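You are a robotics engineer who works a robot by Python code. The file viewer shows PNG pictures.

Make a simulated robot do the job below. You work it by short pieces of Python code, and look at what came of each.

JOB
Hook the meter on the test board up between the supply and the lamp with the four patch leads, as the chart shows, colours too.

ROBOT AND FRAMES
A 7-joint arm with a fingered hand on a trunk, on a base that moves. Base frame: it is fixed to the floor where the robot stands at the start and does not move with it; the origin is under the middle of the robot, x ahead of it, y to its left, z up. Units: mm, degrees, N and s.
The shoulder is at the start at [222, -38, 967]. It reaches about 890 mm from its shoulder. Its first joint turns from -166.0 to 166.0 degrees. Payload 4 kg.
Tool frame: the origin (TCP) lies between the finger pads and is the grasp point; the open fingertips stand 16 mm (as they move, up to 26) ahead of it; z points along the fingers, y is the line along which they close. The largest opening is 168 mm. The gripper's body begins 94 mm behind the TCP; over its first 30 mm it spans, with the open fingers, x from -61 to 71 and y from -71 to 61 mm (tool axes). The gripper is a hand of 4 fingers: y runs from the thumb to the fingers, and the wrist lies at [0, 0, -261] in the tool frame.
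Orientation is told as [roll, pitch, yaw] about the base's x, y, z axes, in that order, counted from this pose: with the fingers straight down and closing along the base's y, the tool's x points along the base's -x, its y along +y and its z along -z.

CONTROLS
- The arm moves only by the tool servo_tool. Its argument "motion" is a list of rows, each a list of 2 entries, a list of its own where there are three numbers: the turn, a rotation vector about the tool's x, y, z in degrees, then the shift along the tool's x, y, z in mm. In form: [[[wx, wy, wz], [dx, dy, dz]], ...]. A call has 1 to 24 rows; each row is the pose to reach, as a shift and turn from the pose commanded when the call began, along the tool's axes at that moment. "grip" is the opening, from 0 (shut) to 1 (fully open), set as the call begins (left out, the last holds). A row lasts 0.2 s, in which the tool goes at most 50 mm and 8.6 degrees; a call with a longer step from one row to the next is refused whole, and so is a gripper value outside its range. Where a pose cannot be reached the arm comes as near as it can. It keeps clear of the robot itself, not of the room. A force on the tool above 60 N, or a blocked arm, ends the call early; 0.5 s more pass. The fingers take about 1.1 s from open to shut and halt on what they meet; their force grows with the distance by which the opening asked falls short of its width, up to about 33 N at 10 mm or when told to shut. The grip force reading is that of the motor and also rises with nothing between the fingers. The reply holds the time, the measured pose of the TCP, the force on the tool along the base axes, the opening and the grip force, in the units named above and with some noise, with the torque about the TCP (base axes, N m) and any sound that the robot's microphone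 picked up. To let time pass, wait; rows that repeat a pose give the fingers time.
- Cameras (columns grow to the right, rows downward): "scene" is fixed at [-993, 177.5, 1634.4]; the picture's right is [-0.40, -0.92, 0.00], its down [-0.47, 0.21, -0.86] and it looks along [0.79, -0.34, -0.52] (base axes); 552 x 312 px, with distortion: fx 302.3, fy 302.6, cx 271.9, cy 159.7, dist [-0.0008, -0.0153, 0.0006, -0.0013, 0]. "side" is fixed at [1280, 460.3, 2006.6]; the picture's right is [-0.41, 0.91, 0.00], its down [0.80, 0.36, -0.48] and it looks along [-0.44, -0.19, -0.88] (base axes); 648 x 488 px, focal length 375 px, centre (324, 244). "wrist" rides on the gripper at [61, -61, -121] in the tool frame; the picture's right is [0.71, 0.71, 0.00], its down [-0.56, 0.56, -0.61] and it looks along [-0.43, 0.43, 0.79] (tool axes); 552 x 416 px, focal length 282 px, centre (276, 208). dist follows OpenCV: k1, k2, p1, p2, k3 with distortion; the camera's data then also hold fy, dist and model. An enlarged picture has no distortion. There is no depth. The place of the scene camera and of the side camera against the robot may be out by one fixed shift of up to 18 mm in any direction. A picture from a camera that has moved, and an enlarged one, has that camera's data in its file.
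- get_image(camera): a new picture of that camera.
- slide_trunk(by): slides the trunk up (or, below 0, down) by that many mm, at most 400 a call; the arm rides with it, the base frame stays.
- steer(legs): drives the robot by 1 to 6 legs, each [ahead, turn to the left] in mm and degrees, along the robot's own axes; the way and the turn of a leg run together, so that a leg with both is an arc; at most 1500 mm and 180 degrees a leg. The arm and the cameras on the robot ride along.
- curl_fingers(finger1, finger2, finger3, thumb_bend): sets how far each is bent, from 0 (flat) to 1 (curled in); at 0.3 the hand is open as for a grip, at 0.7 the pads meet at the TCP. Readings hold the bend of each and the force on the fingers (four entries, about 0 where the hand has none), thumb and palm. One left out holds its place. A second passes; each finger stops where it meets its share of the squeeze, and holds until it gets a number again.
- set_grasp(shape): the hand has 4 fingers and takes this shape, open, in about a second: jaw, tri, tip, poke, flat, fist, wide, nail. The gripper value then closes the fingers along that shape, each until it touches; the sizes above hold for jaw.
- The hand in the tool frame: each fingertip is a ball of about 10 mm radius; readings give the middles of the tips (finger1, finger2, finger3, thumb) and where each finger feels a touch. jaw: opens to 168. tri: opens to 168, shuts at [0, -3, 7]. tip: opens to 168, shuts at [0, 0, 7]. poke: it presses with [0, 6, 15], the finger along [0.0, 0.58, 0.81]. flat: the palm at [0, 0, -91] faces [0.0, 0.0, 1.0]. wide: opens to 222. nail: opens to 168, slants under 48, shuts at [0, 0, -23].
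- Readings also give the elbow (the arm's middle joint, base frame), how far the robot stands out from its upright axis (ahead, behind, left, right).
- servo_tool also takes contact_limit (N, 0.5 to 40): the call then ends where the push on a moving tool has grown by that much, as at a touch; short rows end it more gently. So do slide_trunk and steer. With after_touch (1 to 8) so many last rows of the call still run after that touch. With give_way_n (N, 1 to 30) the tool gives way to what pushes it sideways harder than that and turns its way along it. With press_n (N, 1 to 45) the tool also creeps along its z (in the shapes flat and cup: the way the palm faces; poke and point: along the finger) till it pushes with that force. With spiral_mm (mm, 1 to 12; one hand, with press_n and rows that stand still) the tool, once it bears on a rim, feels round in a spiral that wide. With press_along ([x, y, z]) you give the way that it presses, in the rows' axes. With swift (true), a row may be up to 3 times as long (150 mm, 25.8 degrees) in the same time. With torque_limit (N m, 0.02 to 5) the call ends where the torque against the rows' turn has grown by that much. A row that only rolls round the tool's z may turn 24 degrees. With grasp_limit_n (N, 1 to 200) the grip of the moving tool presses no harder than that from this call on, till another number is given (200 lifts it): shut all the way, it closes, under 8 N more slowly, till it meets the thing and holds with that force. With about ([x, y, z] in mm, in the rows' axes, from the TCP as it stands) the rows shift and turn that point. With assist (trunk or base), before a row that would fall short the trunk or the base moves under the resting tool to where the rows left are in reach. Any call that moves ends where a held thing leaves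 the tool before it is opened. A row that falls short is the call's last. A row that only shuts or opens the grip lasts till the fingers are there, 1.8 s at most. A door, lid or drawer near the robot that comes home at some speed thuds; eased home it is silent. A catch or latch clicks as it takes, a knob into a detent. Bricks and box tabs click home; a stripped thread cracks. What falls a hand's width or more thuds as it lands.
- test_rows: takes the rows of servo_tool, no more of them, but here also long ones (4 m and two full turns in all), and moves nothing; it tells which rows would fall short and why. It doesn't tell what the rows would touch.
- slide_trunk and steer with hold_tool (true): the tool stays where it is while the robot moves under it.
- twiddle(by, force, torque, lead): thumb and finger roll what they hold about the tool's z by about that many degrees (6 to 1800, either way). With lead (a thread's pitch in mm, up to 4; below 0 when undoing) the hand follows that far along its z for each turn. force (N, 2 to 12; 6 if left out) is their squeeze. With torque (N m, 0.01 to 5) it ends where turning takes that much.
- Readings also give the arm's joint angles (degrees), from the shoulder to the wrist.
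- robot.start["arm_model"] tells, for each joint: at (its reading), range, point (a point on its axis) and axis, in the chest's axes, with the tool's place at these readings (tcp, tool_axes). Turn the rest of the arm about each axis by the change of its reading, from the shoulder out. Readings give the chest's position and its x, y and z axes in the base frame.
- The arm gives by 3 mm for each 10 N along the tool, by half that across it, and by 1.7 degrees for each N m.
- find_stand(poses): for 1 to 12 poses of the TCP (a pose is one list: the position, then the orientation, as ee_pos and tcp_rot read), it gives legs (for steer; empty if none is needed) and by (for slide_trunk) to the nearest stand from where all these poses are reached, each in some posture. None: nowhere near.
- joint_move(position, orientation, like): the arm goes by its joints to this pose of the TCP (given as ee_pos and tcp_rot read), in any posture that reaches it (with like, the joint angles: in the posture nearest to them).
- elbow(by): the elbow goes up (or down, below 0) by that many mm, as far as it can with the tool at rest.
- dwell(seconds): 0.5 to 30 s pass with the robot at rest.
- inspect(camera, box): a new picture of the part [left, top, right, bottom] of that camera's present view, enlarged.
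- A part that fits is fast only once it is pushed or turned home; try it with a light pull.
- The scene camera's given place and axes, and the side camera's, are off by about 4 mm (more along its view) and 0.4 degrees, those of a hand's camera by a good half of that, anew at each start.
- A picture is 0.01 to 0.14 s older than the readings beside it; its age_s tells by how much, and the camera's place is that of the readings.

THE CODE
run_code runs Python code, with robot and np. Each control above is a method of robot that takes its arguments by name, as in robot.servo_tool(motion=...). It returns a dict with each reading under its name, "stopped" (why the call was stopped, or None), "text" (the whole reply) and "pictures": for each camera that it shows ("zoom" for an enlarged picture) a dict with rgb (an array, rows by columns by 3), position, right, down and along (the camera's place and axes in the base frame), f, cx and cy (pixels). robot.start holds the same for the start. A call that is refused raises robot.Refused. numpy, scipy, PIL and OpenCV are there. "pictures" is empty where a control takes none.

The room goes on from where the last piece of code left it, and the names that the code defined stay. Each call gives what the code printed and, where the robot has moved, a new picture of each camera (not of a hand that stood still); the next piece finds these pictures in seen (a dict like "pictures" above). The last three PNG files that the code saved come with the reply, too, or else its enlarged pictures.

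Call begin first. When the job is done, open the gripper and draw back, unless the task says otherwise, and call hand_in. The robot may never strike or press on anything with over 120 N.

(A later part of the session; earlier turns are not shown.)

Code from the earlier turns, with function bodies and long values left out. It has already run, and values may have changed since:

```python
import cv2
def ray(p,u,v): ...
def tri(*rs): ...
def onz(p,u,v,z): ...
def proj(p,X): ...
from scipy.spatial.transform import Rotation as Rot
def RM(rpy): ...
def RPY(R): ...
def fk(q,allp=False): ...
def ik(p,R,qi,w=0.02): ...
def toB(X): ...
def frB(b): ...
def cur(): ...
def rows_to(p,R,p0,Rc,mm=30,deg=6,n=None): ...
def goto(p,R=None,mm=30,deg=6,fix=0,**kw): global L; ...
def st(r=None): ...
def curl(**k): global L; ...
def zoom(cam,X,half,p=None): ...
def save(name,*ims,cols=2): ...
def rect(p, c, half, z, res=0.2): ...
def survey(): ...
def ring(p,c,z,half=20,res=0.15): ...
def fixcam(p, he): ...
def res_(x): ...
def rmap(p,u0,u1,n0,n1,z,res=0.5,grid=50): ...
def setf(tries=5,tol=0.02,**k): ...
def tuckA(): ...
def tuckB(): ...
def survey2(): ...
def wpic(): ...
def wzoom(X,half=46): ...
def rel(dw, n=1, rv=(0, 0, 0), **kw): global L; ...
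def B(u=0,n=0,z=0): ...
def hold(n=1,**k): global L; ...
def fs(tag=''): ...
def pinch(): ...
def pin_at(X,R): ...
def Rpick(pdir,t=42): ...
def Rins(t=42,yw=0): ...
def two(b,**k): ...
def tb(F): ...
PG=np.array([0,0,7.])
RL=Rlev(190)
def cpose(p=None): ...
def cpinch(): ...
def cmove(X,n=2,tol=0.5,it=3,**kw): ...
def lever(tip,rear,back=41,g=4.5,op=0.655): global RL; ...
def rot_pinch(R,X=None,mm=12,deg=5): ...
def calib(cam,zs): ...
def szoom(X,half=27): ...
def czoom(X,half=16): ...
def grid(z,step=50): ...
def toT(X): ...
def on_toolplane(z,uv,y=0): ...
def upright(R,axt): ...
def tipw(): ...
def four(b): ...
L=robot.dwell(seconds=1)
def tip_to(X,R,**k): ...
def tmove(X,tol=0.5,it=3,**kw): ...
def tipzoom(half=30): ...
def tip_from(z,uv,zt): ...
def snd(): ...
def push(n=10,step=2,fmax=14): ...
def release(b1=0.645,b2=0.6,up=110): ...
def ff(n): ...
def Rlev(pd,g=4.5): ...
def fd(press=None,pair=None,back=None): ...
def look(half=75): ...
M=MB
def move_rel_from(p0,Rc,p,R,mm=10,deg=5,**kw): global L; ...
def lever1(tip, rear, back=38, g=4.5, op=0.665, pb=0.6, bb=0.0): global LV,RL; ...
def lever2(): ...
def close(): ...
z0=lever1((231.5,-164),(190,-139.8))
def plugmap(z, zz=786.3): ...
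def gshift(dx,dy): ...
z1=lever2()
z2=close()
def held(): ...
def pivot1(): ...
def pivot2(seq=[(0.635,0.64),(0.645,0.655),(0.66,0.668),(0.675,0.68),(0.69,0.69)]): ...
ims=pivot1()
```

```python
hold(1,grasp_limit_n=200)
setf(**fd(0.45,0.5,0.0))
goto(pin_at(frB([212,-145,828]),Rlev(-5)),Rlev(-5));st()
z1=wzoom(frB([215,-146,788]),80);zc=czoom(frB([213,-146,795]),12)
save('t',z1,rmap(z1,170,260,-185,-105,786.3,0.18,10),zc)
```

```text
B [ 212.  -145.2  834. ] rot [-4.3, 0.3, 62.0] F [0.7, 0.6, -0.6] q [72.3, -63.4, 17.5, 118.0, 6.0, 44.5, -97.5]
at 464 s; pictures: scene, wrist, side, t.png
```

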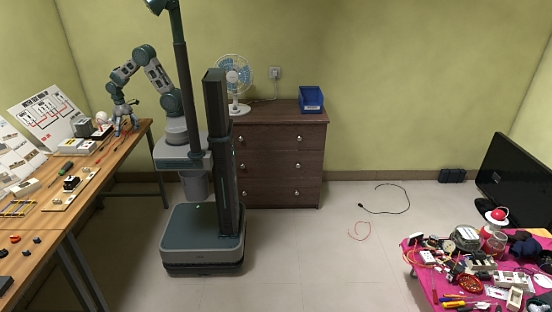

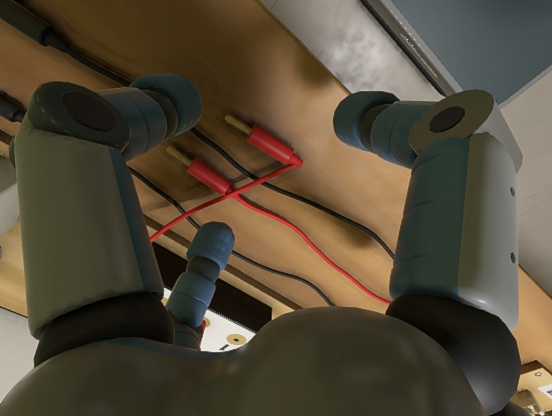

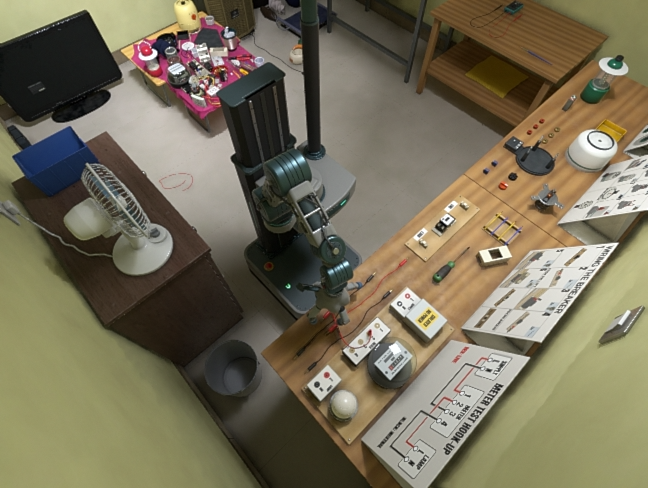

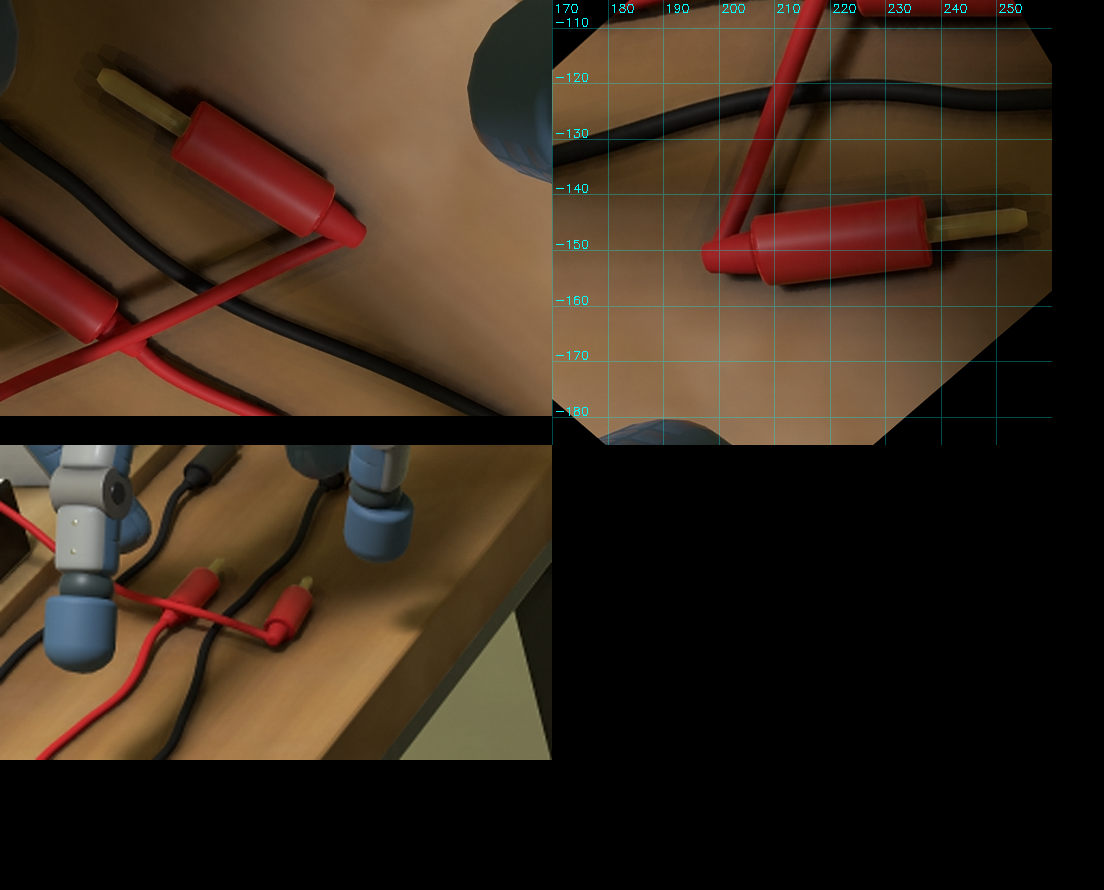

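```python
z0=lever1((255.7,-144.3),(207,-150.2),back=37.5,g=6)
save('t',z0,plugmap(z0),czoom(pinch(),14))
```

```text
hover bend [0.66, 0.06, 0.66, 0.6] tips [[17.9, 0.1, 7.1], [0.2, 122.9, -13.1], [-18.7, 0.3, 7.1], [0.1, -30.5, 6.5]] ff [0.0, 0.0, 0.1, 0.1, 0.0, 0.0] touch None F [-0.4, -0.1, -0.2] pinch [ 217.9 -147.1  803.1]
[ 217.9 -146.8  802.3] [ 218.5 -148.8]
at 469 s; pictures: scene, wrist, side, t.png
```

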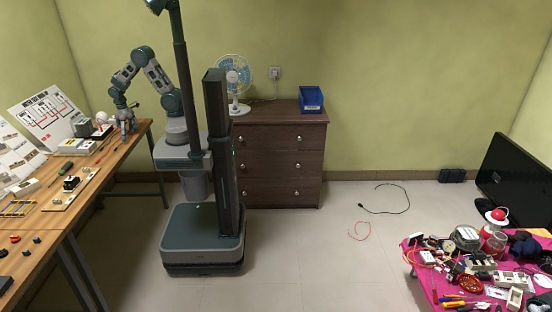

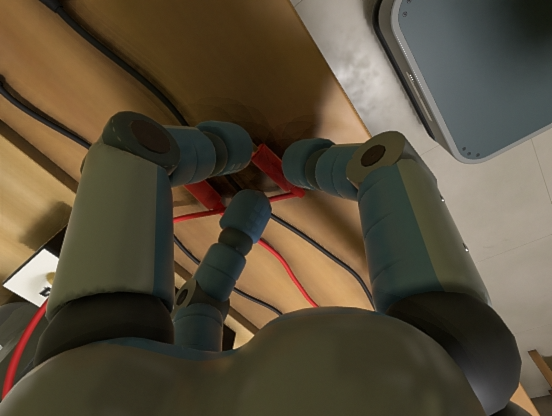

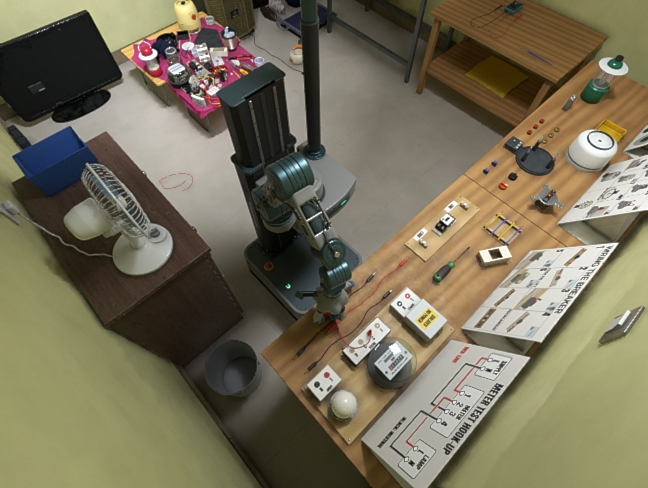

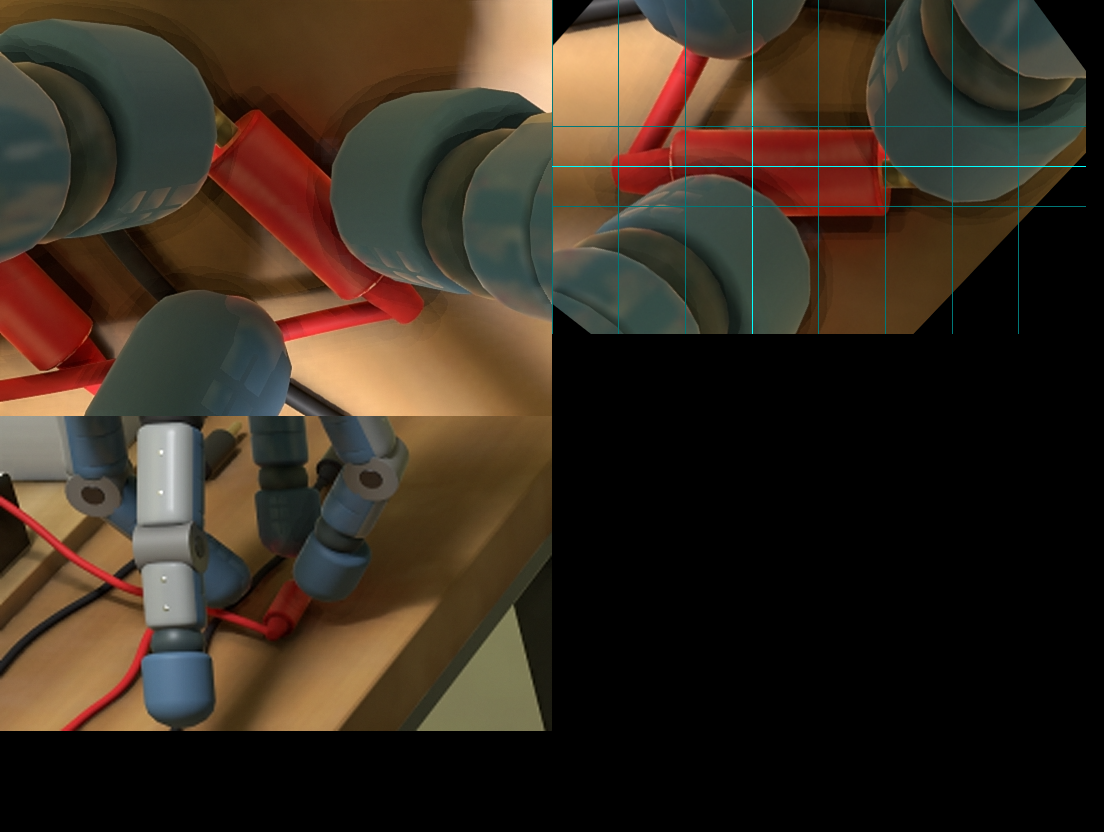

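```python
gshift(0,-1.0);curl(**fd(back=0.0))
z1=lever2();z2=close()
if held(): rel(B(0,0,10),4);fs()
save('t',z1,z2,look(70),czoom(pinch(),14))
```

```text
low bend [0.66, 0.06, 0.66, 0.6] tips [[17.9, 0.1, 7.1], [0.2, 122.9, -13.1], [-18.7, 0.3, 7.1], [0.1, -30.5, 6.5]] ff [0.1, 0.0, 0.1, 0.1, 0.4, 0.0] touch [None, None, None, [0.1, -32.1, 18.7]] F [0.5, -0.1, -0.3] pinch [ 217.8 -148.9  793.8]
down bend [0.66, 0.06, 0.66, 0.6] tips [[17.9, 0.1, 7.1], [0.2, 122.9, -13.1], [-18.7, 0.3, 7.1], [0.7, -31.2, 5.8]] ff [0.7, 0.0, 3.5, 0.0, 0.1, 0.0] touch [[17.6, 5.9, 17.9], None, [-18.3, 6.7, 17.9], None] F [0.4, -0.6, 3.9] pinch [ 217.9 -147.8  792. ]
[ 218.3 -148.4  791.3]
0.678 bend [0.68, 0.0, 0.68, 0.6] tips [[14.5, 0.4, 6.4], [0.2, 126.1, -14.2], [-14.2, 0.6, 6.1], [0.7, -31.2, 5.8]] ff [1.4, 0.0, 2.3, 0.1, 0.0, 0.0] touch [[12.4, 4.3, 16.0], None, [-13.1, 4.7, 16.0], None] F [0.17, 0.51, 2.59] pinch [ 218.3 -147.4  791. ]
0.695 bend [0.68, 0.0, 0.68, 0.6] tips [[12.5, -0.1, 8.5], [0.2, 126.1, -14.2], [-12.5, 0.2, 8.0], [0.7, -31.2, 5.8]] ff [4.6, 0.0, 4.3, 0.0, 0.0, 0.0] touch [[10.2, 2.5, 16.2], None, [-10.5, 3.9, 15.7], None] F [-0.02, 0.22, 5.2] pinch [ 219.2 -146.8  792. ]
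up3 bend [0.68, 0.0, 0.68, 0.6] tips [[12.5, -0.1, 8.5], [0.2, 126.1, -14.2], [-12.5, 0.2, 8.0], [0.7, -31.2, 5.8]] ff [1.5, 0.0, 1.4, 0.0, 0.1, 0.0] touch [[6.5, -0.2, 11.7], None, [-4.9, 1.0, 12.0], None] F [0.1, -0.3, 0.3] pinch [ 218.4 -148.3  792.9]
STOP stopped in row 4: the held thing left the tool; the commanded pose is now the measured one
 bend [0.69, 0.0, 0.69, 0.6] tips [[11.4, 0.1, 6.9], [0.2, 126.1, -14.2], [-10.8, 0.3, 8.0], [0.7, -31.2, 5.8]] ff [0.0, 0.1, 0.0, 0.1, 0.0, 0.1] touch None F [-0.7, 0.2, 0.6] pinch [ 218.9 -149.2  797.7]
at 481 s; pictures: scene, wrist, side, t.png
```

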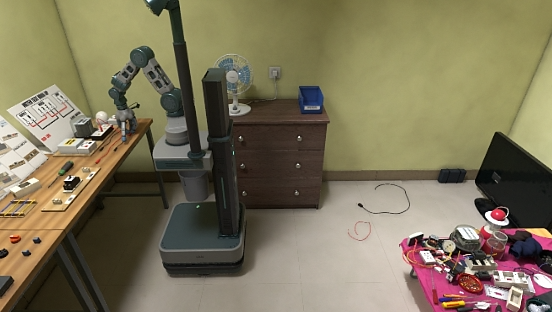

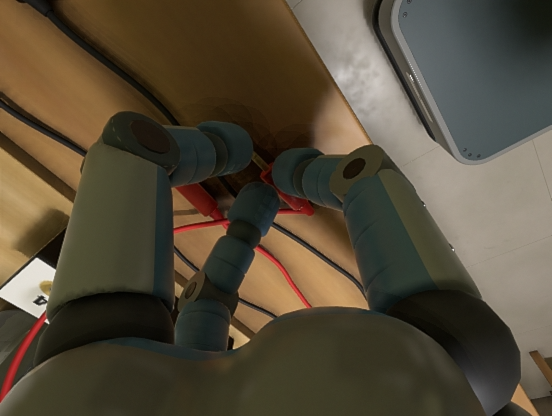

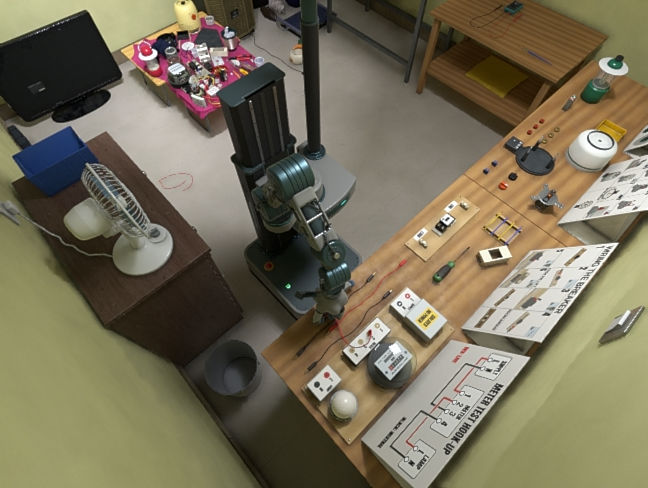

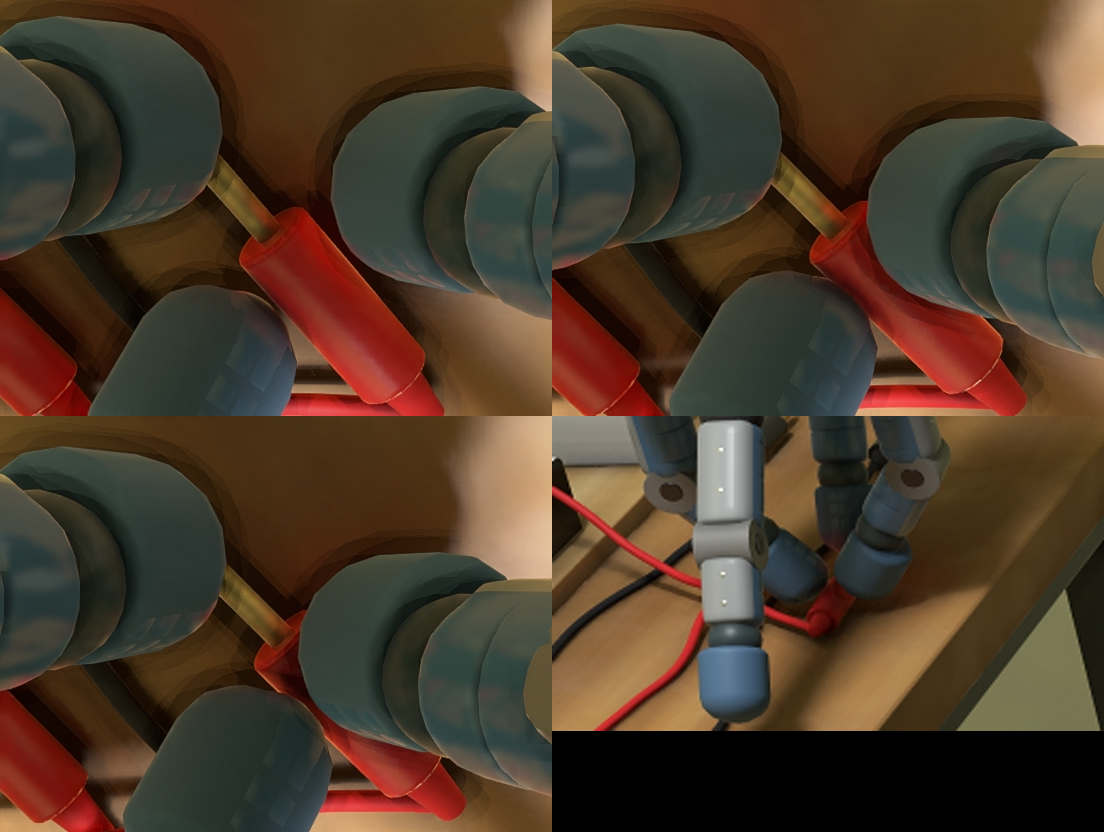

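```python
setf(**fd(0.55,0.66),tol=0.012)
c,a,pd=LV
rel(B(-4*a[0],-4*a[1],0),1)
rel(B(0,0,-(0.5*(cpinch()[2]+pinch()[2])-792.0)),4,contact_limit=3);fs()
hold(1,grasp_limit_n=8)
for b in [0.68,0.695]: curl(**fd(pair=b));fs(b)
z0=look(70)
X=pinch()
rot_pinch(Rlev(-8,6),X+B(65,-4,0),mm=5);fs()
save('t',z0,look(70),czoom(pinch()+B(-20,40,20),24))
```

```text
bend [0.66, 0.0, 0.66, 0.55] tips [[18.5, 0.6, 7.1], [0.2, 126.1, -14.2], [-18.4, -0.4, 6.7], [0.1, -41.7, 5.6]] ff [0.0, 0.0, 0.1, 0.0, 0.1, 0.0] touch None F [-0.2, -1.1, 0.0] pinch [ 213.1 -149.6  792.6]
0.68 bend [0.68, 0.0, 0.68, 0.55] tips [[13.3, 1.0, 6.5], [0.2, 126.1, -14.2], [-13.9, 0.4, 5.8], [0.1, -41.7, 5.6]] ff [0.1, 0.1, 0.1, 0.0, 0.0, 0.1] touch None F [-0.14, -0.26, 0.05] pinch [ 213.2 -149.5  792.5]
0.695 bend [0.68, 0.0, 0.68, 0.55] tips [[13.0, -0.2, 7.2], [0.2, 126.1, -14.2], [-13.0, -0.6, 6.8], [0.1, -41.7, 5.6]] ff [1.7, 0.0, 1.9, 0.0, 0.0, 0.1] touch [[5.4, -0.1, 12.2], None, [-6.4, 1.7, 10.6], None] F [0.07, 0.2, 0.71] pinch [ 213.1 -149.6  793. ]
 bend [0.68, 0.0, 0.68, 0.55] tips [[13.0, -0.2, 7.2], [0.2, 126.1, -14.2], [-13.0, -0.6, 6.8], [0.1, -41.7, 5.6]] ff [2.8, 0.1, 2.3, 0.0, 0.0, 0.0] touch [[6.7, 0.4, 9.8], None, [-5.7, -0.2, 10.8], None] F [-1.9, 0.6, 4.3] pinch [ 279.8 -153.5  791.7]
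at 489 s; pictures: scene, wrist, side, t.png
```

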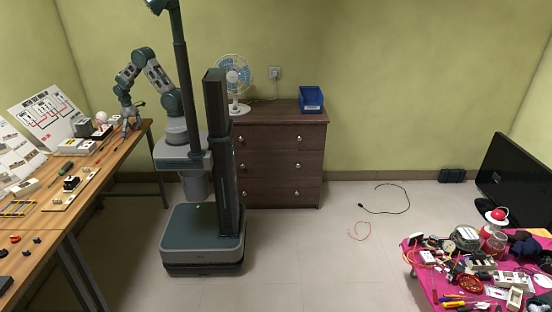

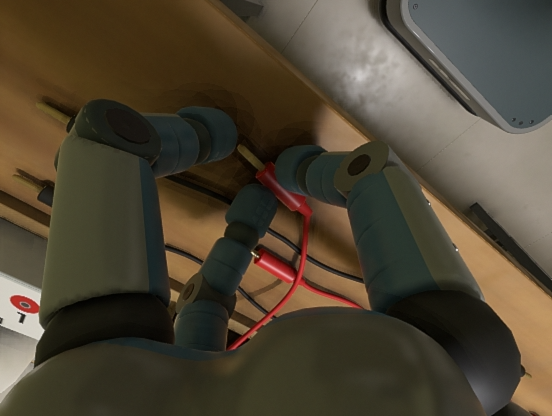

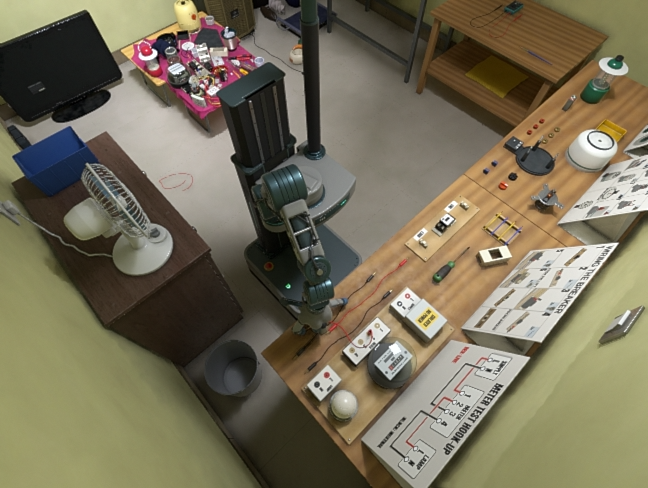

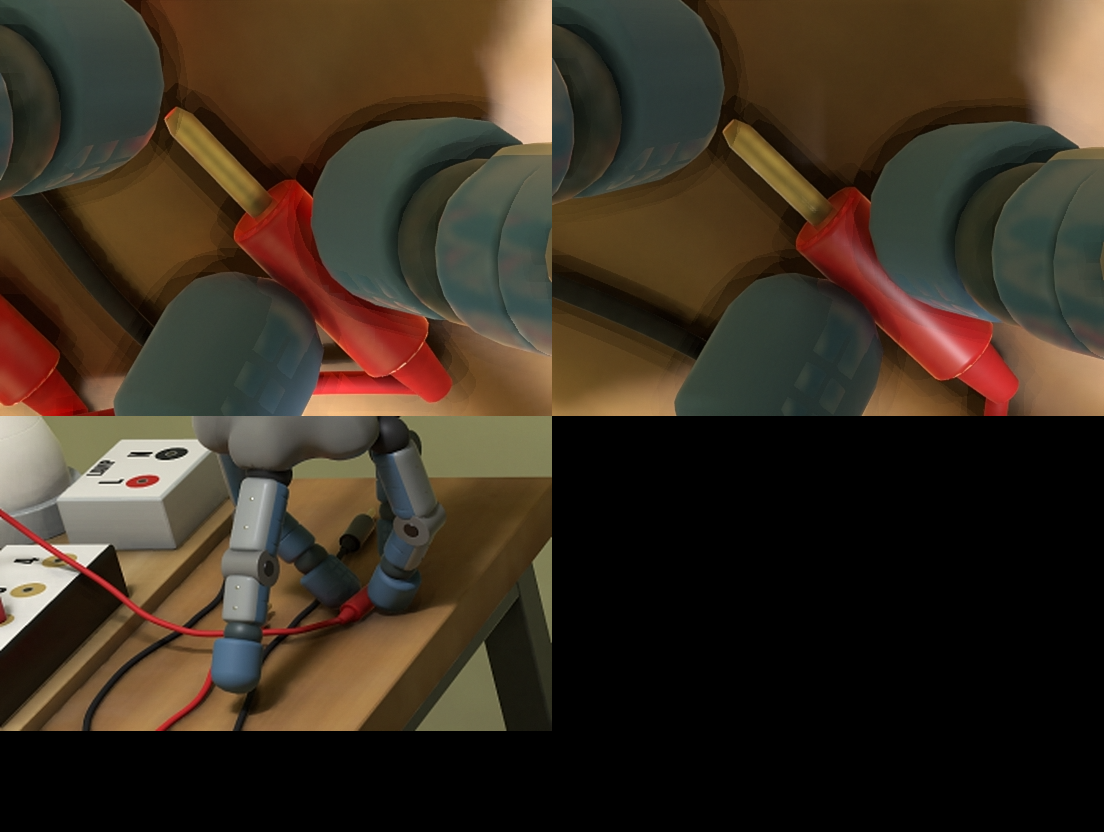

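```python
hold(1,grasp_limit_n=200)
rel(B(0,0,1),1)
setf(**fd(pair=0.655),tol=0.012)
rel(B(0,0,12),3)
a=np.array([np.cos(np.radians(-8)),np.sin(np.radians(-8))]);LV=(None,a,-8)
gshift(-10,0)
z0=look(70);print(toB(cpinch()))
save('t',z0,plugmap(z0))
```

```text
[ 269.8 -153.   804.3]
at 493 s; pictures: scene, wrist, side, t.png
```

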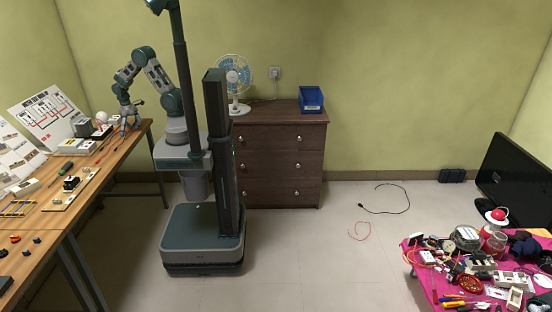

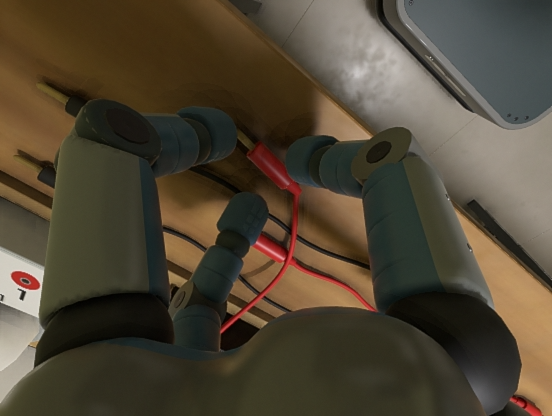

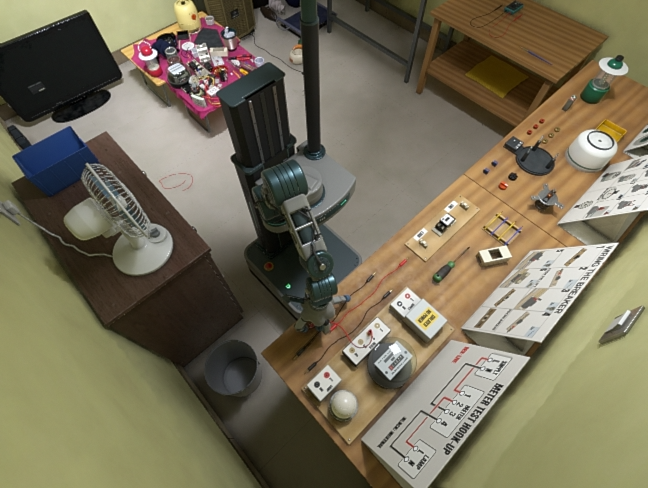

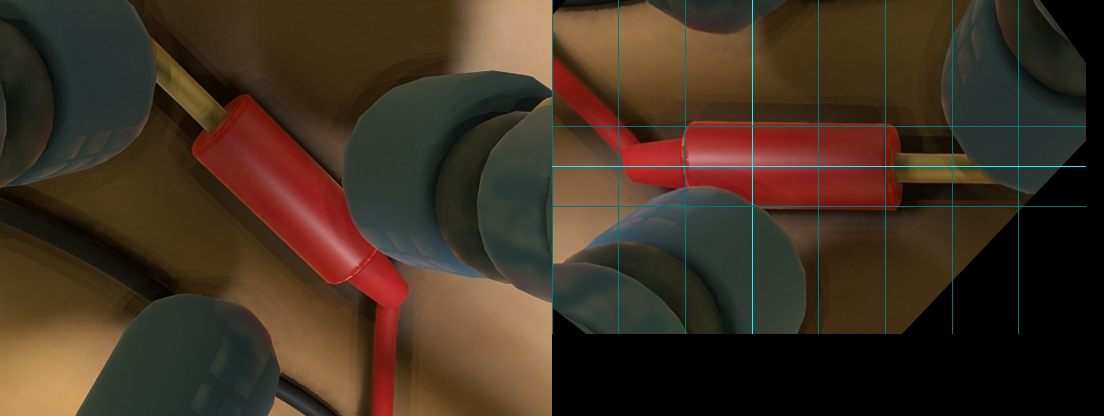

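```python
setf(**fd(0.603,0.665),tol=0.012,tries=3)
z1=lever2();z2=close()
if held(): rel(B(0,0,10),4);fs()
save('t',z1,z2,look(70),czoom(pinch(),14))
```

```text
low bend [0.66, 0.0, 0.66, 0.59] tips [[17.5, 0.4, 6.4], [0.2, 126.1, -14.2], [-17.4, 0.0, 6.9], [0.5, -30.0, 5.1]] ff [0.0, 0.0, 0.0, 0.0, 0.2, 0.0] touch None F [0.3, -0.2, 1.6] pinch [ 269.6 -150.3  795.7]
down bend [0.66, 0.0, 0.66, 0.61] tips [[17.5, 0.4, 6.4], [0.2, 126.1, -14.2], [-17.4, 0.0, 6.9], [-0.2, -30.7, 7.4]] ff [0.0, 0.0, 0.1, 0.0, 4.4, 0.0] touch [None, None, None, [1.6, -31.2, 17.2]] F [-0.1, 0.1, 5.8] pinch [ 270.5 -152.7  791.9]
[ 269.4 -152.3  792.3]
0.678 bend [0.67, 0.0, 0.67, 0.59] tips [[15.1, -0.2, 5.8], [0.2, 126.1, -14.2], [-16.0, -0.4, 5.7], [0.2, -29.8, 6.1]] ff [0.2, 0.0, 1.0, 0.1, 1.6, 0.1] touch [None, None, [-16.1, 5.8, 18.4], [0.8, -31.1, 16.7]] F [0.2, -0.21, 2.95] pinch [ 268.6 -151.1  791.7]
0.695 bend [0.67, 0.0, 0.67, 0.58] tips [[13.7, 0.4, 7.8], [0.2, 126.1, -14.2], [-14.3, -0.4, 8.5], [-0.3, -33.2, 4.6]] ff [5.6, 0.0, 4.9, 0.0, 0.0, 0.1] touch [[10.5, 3.1, 14.7], None, [-11.2, 2.7, 14.2], None] F [0.23, 0.24, 5.1] pinch [ 269.  -151.9  793.1]
up3 bend [0.67, 0.0, 0.67, 0.59] tips [[13.7, 0.4, 7.8], [0.2, 126.1, -14.2], [-14.3, -0.4, 8.5], [0.3, -30.8, 5.7]] ff [2.4, 0.0, 2.6, 0.0, 0.1, 0.0] touch [[6.5, 1.3, 9.0], None, [-6.9, 0.5, 10.0], None] F [-0.2, -1.1, 1.6] pinch [ 268.9 -152.1  793.3]
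 bend [0.67, 0.0, 0.67, 0.59] tips [[13.7, 0.4, 7.8], [0.2, 126.1, -14.2], [-14.3, -0.4, 8.5], [0.3, -30.8, 5.7]] ff [1.8, 0.1, 1.6, 0.0, 0.0, 0.0] touch [[5.3, -0.3, 8.0], None, [-6.2, -0.3, 8.2], None] F [0.0, 0.2, -0.5] pinch [ 269.9 -151.   803.9]
at 507 s; pictures: scene, wrist, side, t.png
```

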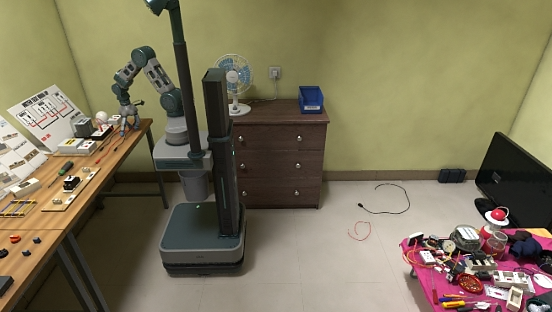

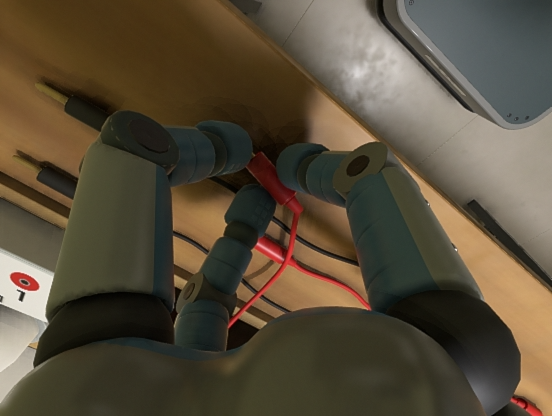

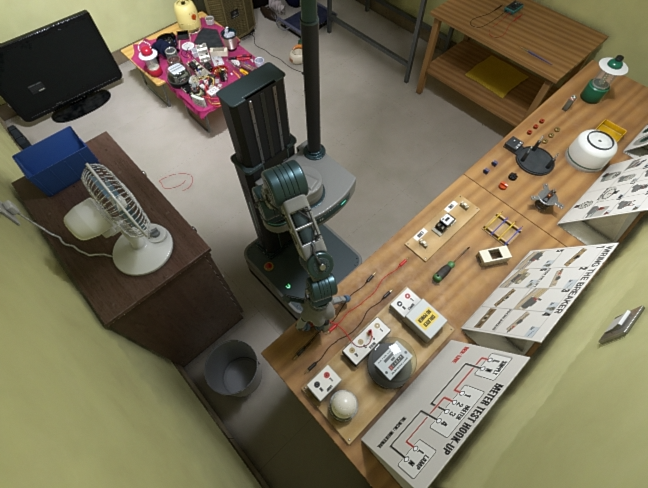

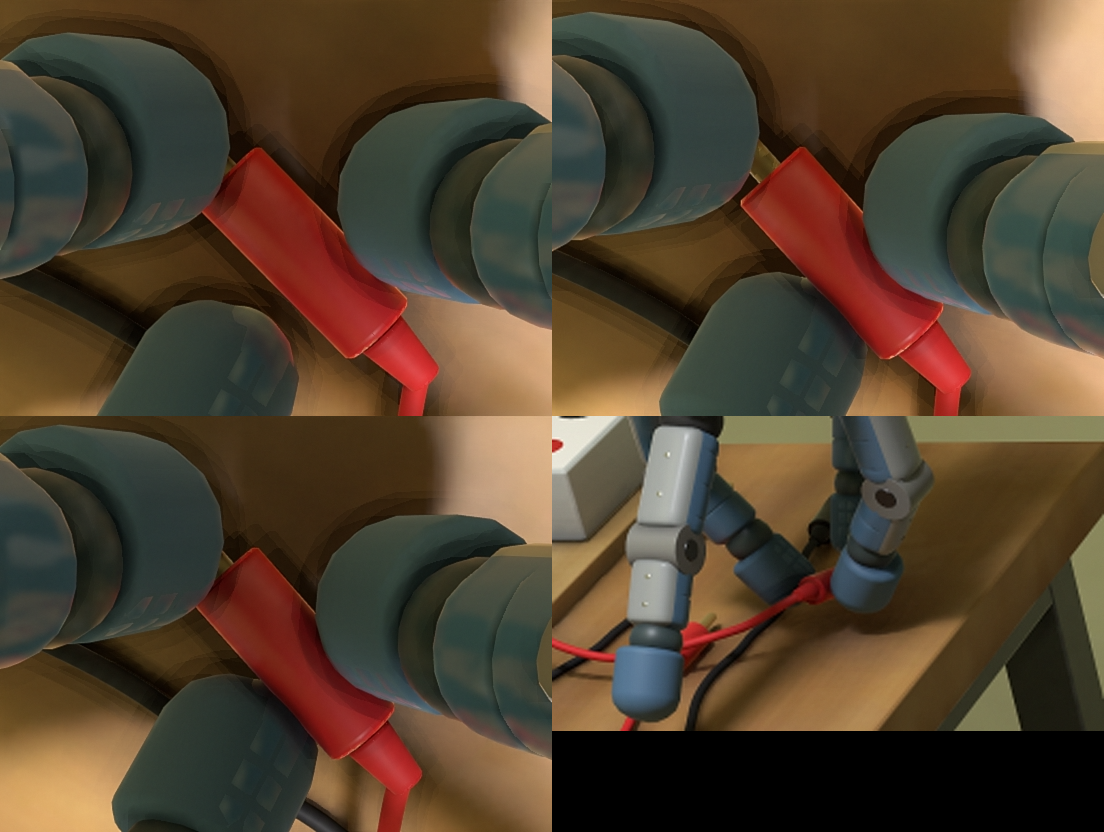

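```python
rot_pinch(Rlev(-35,0),frB([272,-146,809]));fs()
ims=[look()]
curl(**fd(pair=0.697));fs('regrip')
curl(**fd(press=0.61));fs();ims.append(look())
for b in [0.4,0.55,0.595]: setf(**fd(back=b),tol=0.015)
fs();ims.append(look())
save('t',*ims,czoom(pinch(),14))
```

```text
bend [0.67, 0.0, 0.67, 0.59] tips [[13.7, 0.4, 7.8], [0.2, 126.1, -14.2], [-14.3, -0.4, 8.5], [0.3, -30.8, 5.7]] ff [1.7, 0.0, 1.6, 0.0, 0.0, 0.0] touch [[6.3, -0.4, 7.8], None, [-6.2, -0.4, 9.0], None] F [0.4, -0.9, 0.2] pinch [ 270.6 -146.8  809.2]
regrip bend [0.68, 0.0, 0.67, 0.59] tips [[13.6, 0.0, 7.1], [0.2, 126.1, -14.2], [-14.7, 0.1, 8.9], [0.3, -30.8, 5.7]] ff [2.0, 0.0, 1.9, 0.0, 0.0, 0.1] touch [[4.9, 0.2, 7.5], None, [-6.7, 0.0, 8.0], None] F [-0.21, -0.27, -0.2] pinch [ 270.7 -147.1  809. ]
 bend [0.68, 0.0, 0.68, 0.61] tips [[13.1, -0.2, 7.7], [0.2, 126.1, -14.2], [-13.5, 0.1, 8.1], [0.0, -28.1, 6.3]] ff [3.5, 0.0, 3.5, 0.0, 0.2, 0.1] touch [[6.2, -0.5, 7.5], None, [-6.1, -0.1, 8.6], None] F [-0.21, 0.03, 0.08] pinch [ 270.7 -147.   809. ]
 bend [0.68, 0.59, 0.68, 0.61] tips [[13.2, 0.0, 7.2], [-0.2, 33.4, 7.3], [-13.5, 0.0, 6.8], [0.0, -28.1, 6.3]] ff [3.5, 0.1, 3.6, 0.0, 0.0, 0.0] touch [[5.7, -0.1, 7.3], None, [-6.1, 0.0, 7.5], None] F [-0.22, -0.23, -0.24] pinch [ 270.6 -147.1  809. ]
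at 520 s; pictures: scene, wrist, side, t.png
```

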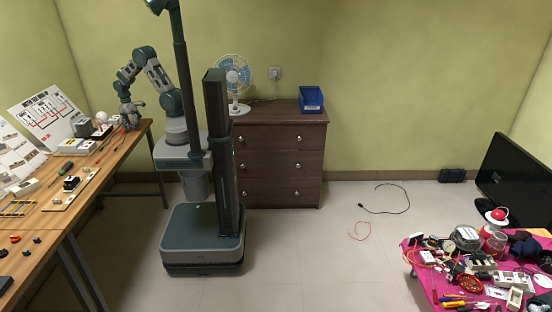

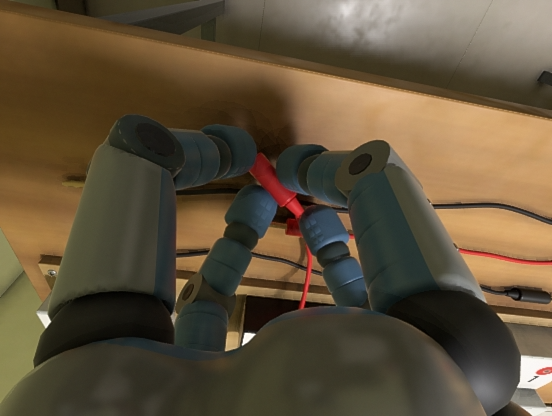

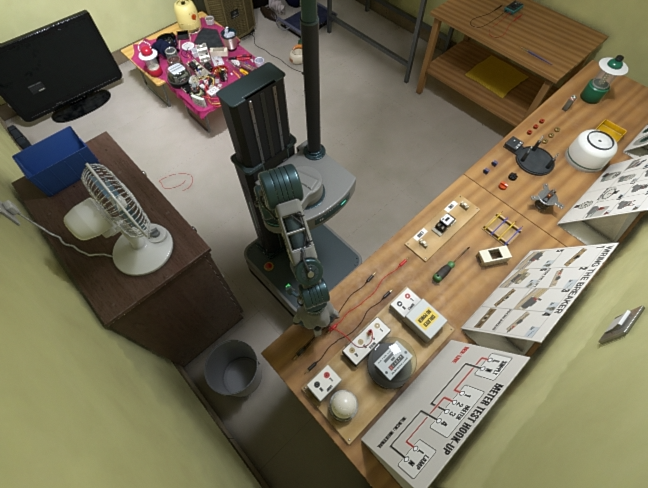

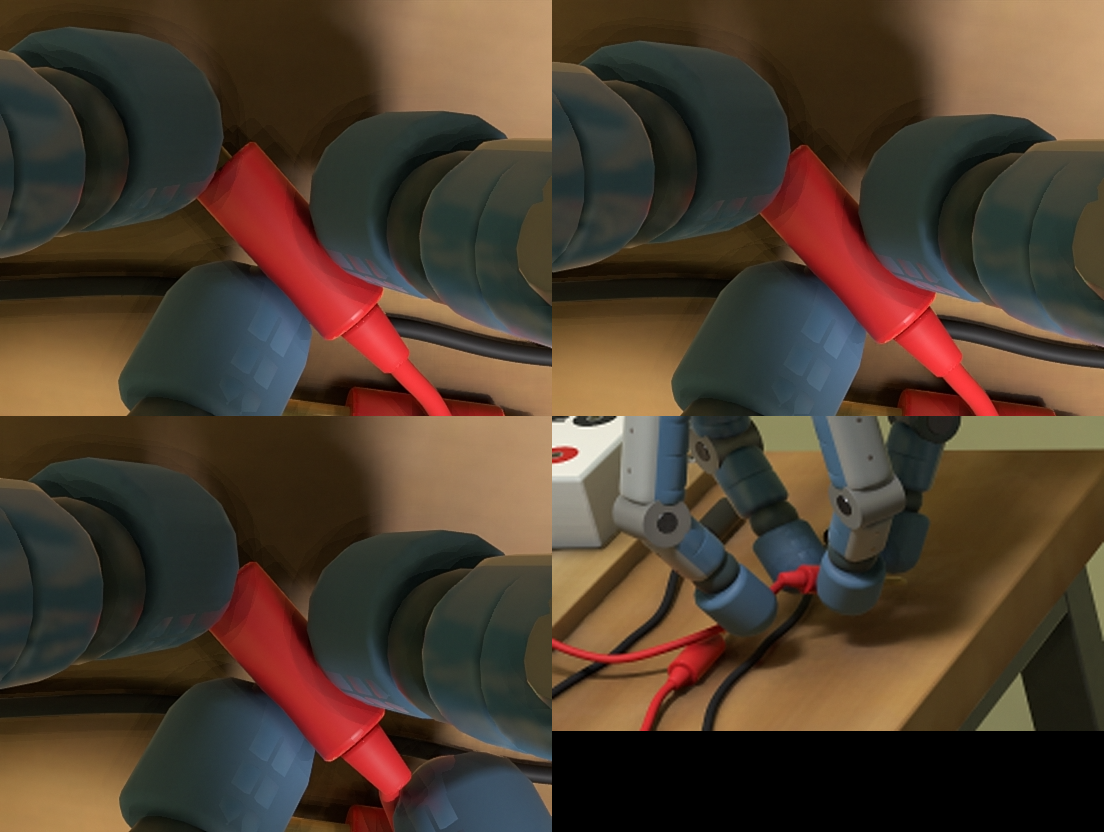

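```python
setf(**fd(back=0.52),tol=0.015)
rot_pinch(Rlev(25,0),frB([272,-150,809]));fs()
ims=[look()]
curl(**fd(press=0.618));fs();ims.append(look())
setf(**fd(back=0.605),tol=0.012,tries=2)
fs();ims.append(look())
save('t',*ims,czoom(pinch(),12))
```

```text
bend [0.68, 0.52, 0.68, 0.61] tips [[12.9, -0.3, 8.3], [0.3, 46.7, 6.8], [-13.0, -0.6, 7.2], [0.0, -28.1, 6.3]] ff [3.6, 0.1, 3.6, 0.0, 0.0, 0.0] touch [[5.8, 0.1, 8.2], None, [-6.2, -0.2, 8.2], None] F [0.7, -0.4, 0.3] pinch [ 272.1 -150.6  808. ]
 bend [0.68, 0.52, 0.68, 0.61] tips [[13.4, 0.2, 7.2], [0.3, 46.7, 6.8], [-13.0, -0.6, 7.2], [0.0, -28.1, 6.3]] ff [3.5, 0.1, 3.3, 0.0, 0.1, 0.1] touch [[7.1, 0.0, 7.2], None, [-4.5, -1.0, 7.3], None] F [0.31, -0.14, -0.09] pinch [ 272.1 -150.6  807.8]
 bend [0.68, 0.59, 0.68, 0.61] tips [[13.3, -0.5, 6.9], [0.1, 32.1, 6.9], [-13.0, 0.6, 6.8], [0.0, -28.1, 6.3]] ff [3.6, 0.0, 3.5, 0.0, 0.1, 0.0] touch [[6.0, -0.1, 7.8], None, [-5.9, 0.1, 6.4], None] F [-0.22, 0.19, -0.3] pinch [ 272.1 -150.6  807.8]
at 527 s; pictures: scene, wrist, side, t.png
```

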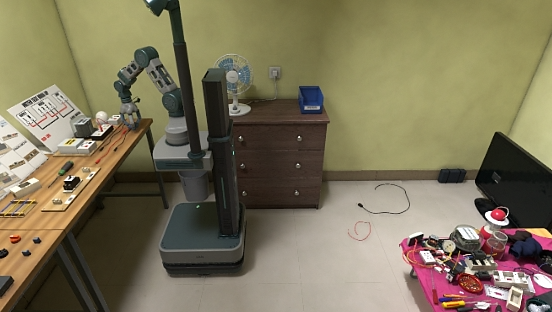

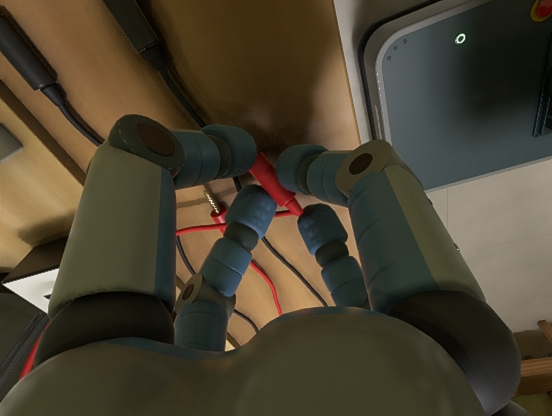

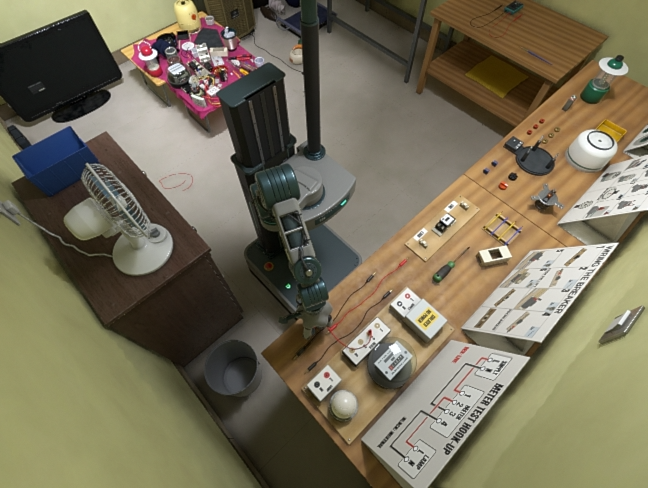

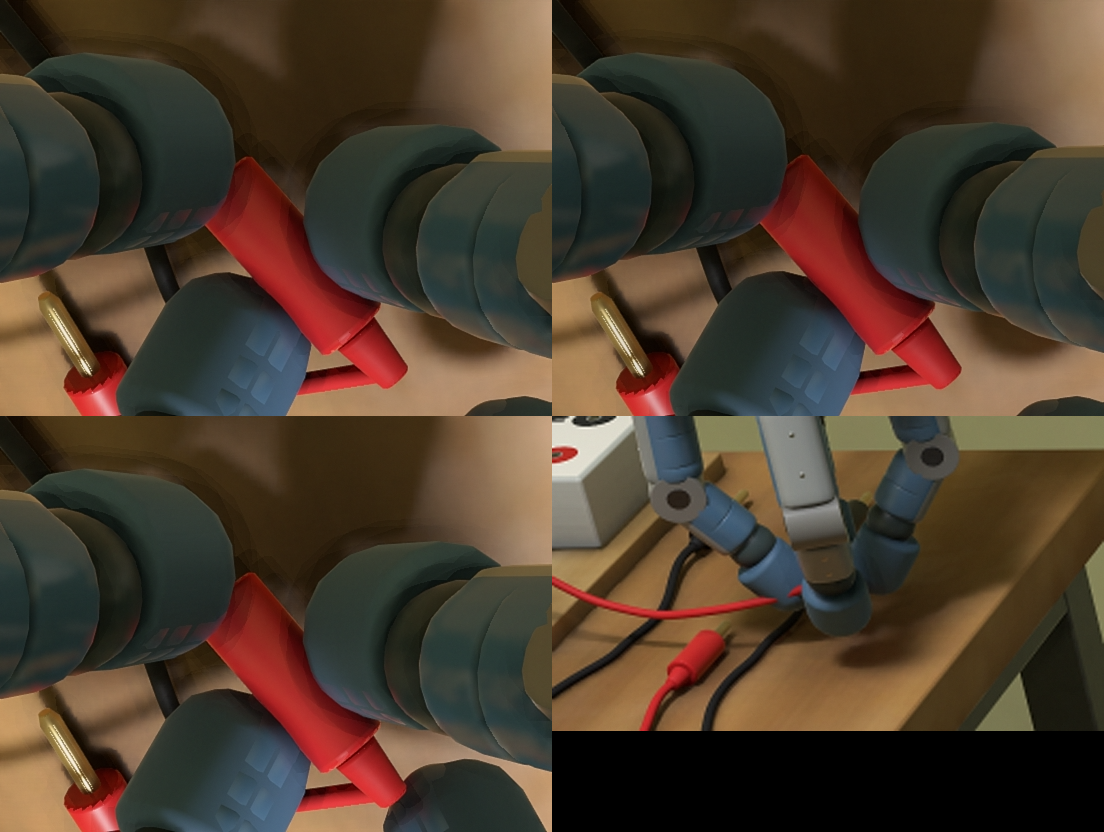

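```python
def onG(z,uv,y=0):
    p,R=cpose();Rg=R@Rot.from_euler('z',-M['phi'],degrees=True).as_matrix();c=p+R@PG
    o,d=ray(z,*uv);o=Rg.T@(o-c);d=Rg.T@d;X=o+d*(y-o[1])/d[1];return X
print(onG(ims[2],(392,376)),onG(ims[2],(350,327)))
rot_pinch(Rlev(5,0),frB([272,-148,812]));fs()
curl(**fd(press=0.626));fs()
z=look();save('t',z)
```

```text
[-17.8   0.   -5.8] [-8.7  0.  -1.9]
 bend [0.68, 0.6, 0.68, 0.61] tips [[13.3, -0.5, 6.9], [0.1, 32.1, 6.9], [-13.0, 0.6, 6.8], [0.0, -28.1, 6.3]] ff [3.5, 0.0, 3.6, 0.1, 0.0, 0.0] touch [[6.3, -0.6, 6.6], None, [-6.0, -0.4, 6.9], None] F [0.1, 0.3, -0.2] pinch [ 273.3 -147.   812.5]
 bend [0.68, 0.6, 0.68, 0.61] tips [[14.7, -0.4, 7.6], [-0.2, 31.4, 6.4], [-13.0, 0.6, 6.8], [-0.1, -25.5, 6.4]] ff [3.5, 0.0, 3.5, 0.0, 0.3, 0.0] touch [[6.3, -0.5, 6.3], None, [-5.8, -0.5, 6.7], [-0.4, -20.1, 13.2]] F [-0.19, -0.12, -0.09] pinch [ 273.2 -147.   812.5]
at 529 s; pictures: scene, wrist, side, t.png
```

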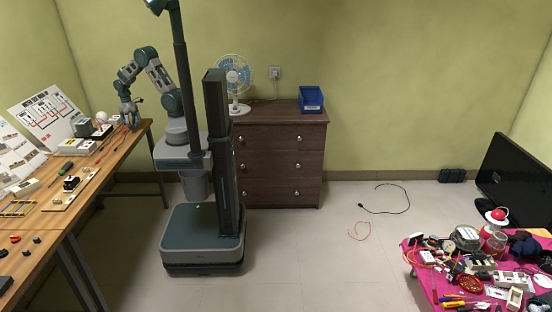

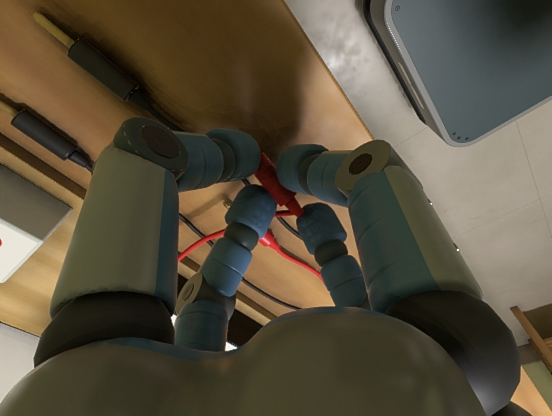

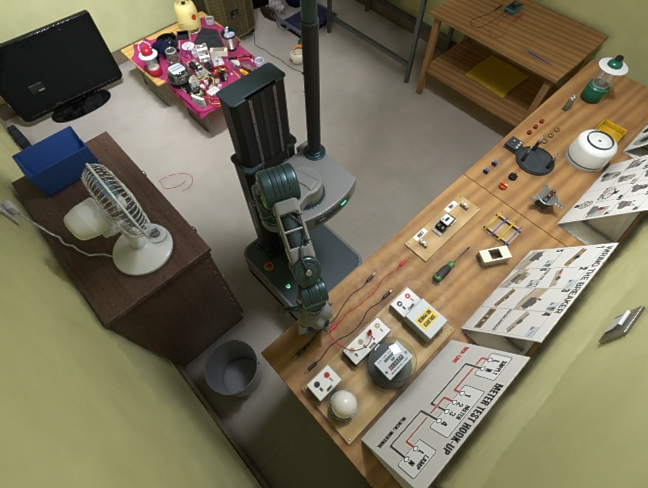

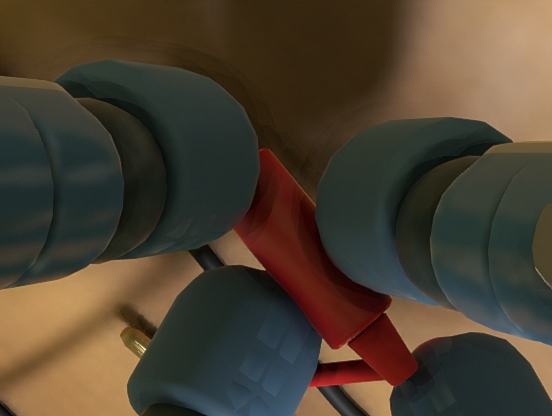

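```python
rel(B(0,0,11),3)
ims=[]
for k,b in [('back',0.635),('back',0.655),('press',0.64),('back',0.665),('press',0.655)]:
    curl(**fd(**{k:b}));fs((k,b));ims.append(look(60))
    if not held(): break
save('t',*ims,czoom(pinch(),12),cols=3)
```

```text
('back', 0.635) bend [0.68, 0.62, 0.68, 0.62] tips [[13.3, -0.6, 8.0], [-0.5, 26.2, 7.1], [-13.0, 0.6, 6.8], [0.2, -26.0, 6.1]] ff [3.6, 0.8, 3.5, 0.0, 0.0, 0.1] touch [[6.2, 0.3, 8.0], [0.0, 19.1, 2.1], [-5.1, -0.1, 8.3], None] F [0.07, 0.04, 0.0] pinch [ 271.2 -147.   823.3]
('back', 0.655) bend [0.68, 0.63, 0.68, 0.62] tips [[14.0, -0.1, 6.7], [-0.5, 24.1, 7.6], [-13.0, 0.6, 6.8], [0.2, -26.0, 6.1]] ff [3.4, 0.9, 3.5, 0.0, 0.0, 0.1] touch [[5.4, 0.0, 7.4], [-0.7, 18.8, 1.6], [-6.4, -0.1, 6.5], None] F [0.11, 0.15, -0.14] pinch [ 271.2 -147.   823.3]
('press', 0.64) bend [0.68, 0.65, 0.68, 0.64] tips [[13.2, 0.3, 7.8], [0.0, 20.0, 5.9], [-11.6, -0.3, 7.4], [0.0, -22.0, 7.2]] ff [3.5, 1.1, 3.6, 0.1, 0.1, 0.0] touch [[5.9, -0.2, 6.6], [-0.3, 10.3, 5.2], [-6.3, 0.0, 7.3], None] F [-0.27, -0.12, -0.04] pinch [ 271.2 -147.   823.3]
('back', 0.665) bend [0.68, 0.65, 0.68, 0.64] tips [[13.2, 0.3, 7.8], [-0.2, 18.6, 8.2], [-13.3, -0.2, 7.0], [0.0, -22.0, 7.2]] ff [3.0, 1.6, 2.7, 0.0, 0.0, 0.1] touch [[6.3, -0.2, 6.7], [-0.1, 11.8, 3.6], [-5.7, 0.3, 6.3], None] F [-0.08, 0.19, 0.08] pinch [ 271.2 -147.   823.3]
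('press', 0.655) bend [0.68, 0.65, 0.68, 0.65] tips [[13.2, 0.3, 7.8], [-0.2, 18.6, 8.2], [-13.3, -0.2, 7.0], [-0.4, -19.8, 6.6]] ff [3.4, 1.3, 3.4, 0.0, 0.0, 0.0] touch [[6.1, 0.0, 7.4], [-0.4, 11.5, 4.7], [-6.5, -0.2, 6.1], None] F [-0.09, -0.02, -0.22] pinch [ 271.2 -147.   823.3]
at 535 s; pictures: scene, wrist, side, t.png
```

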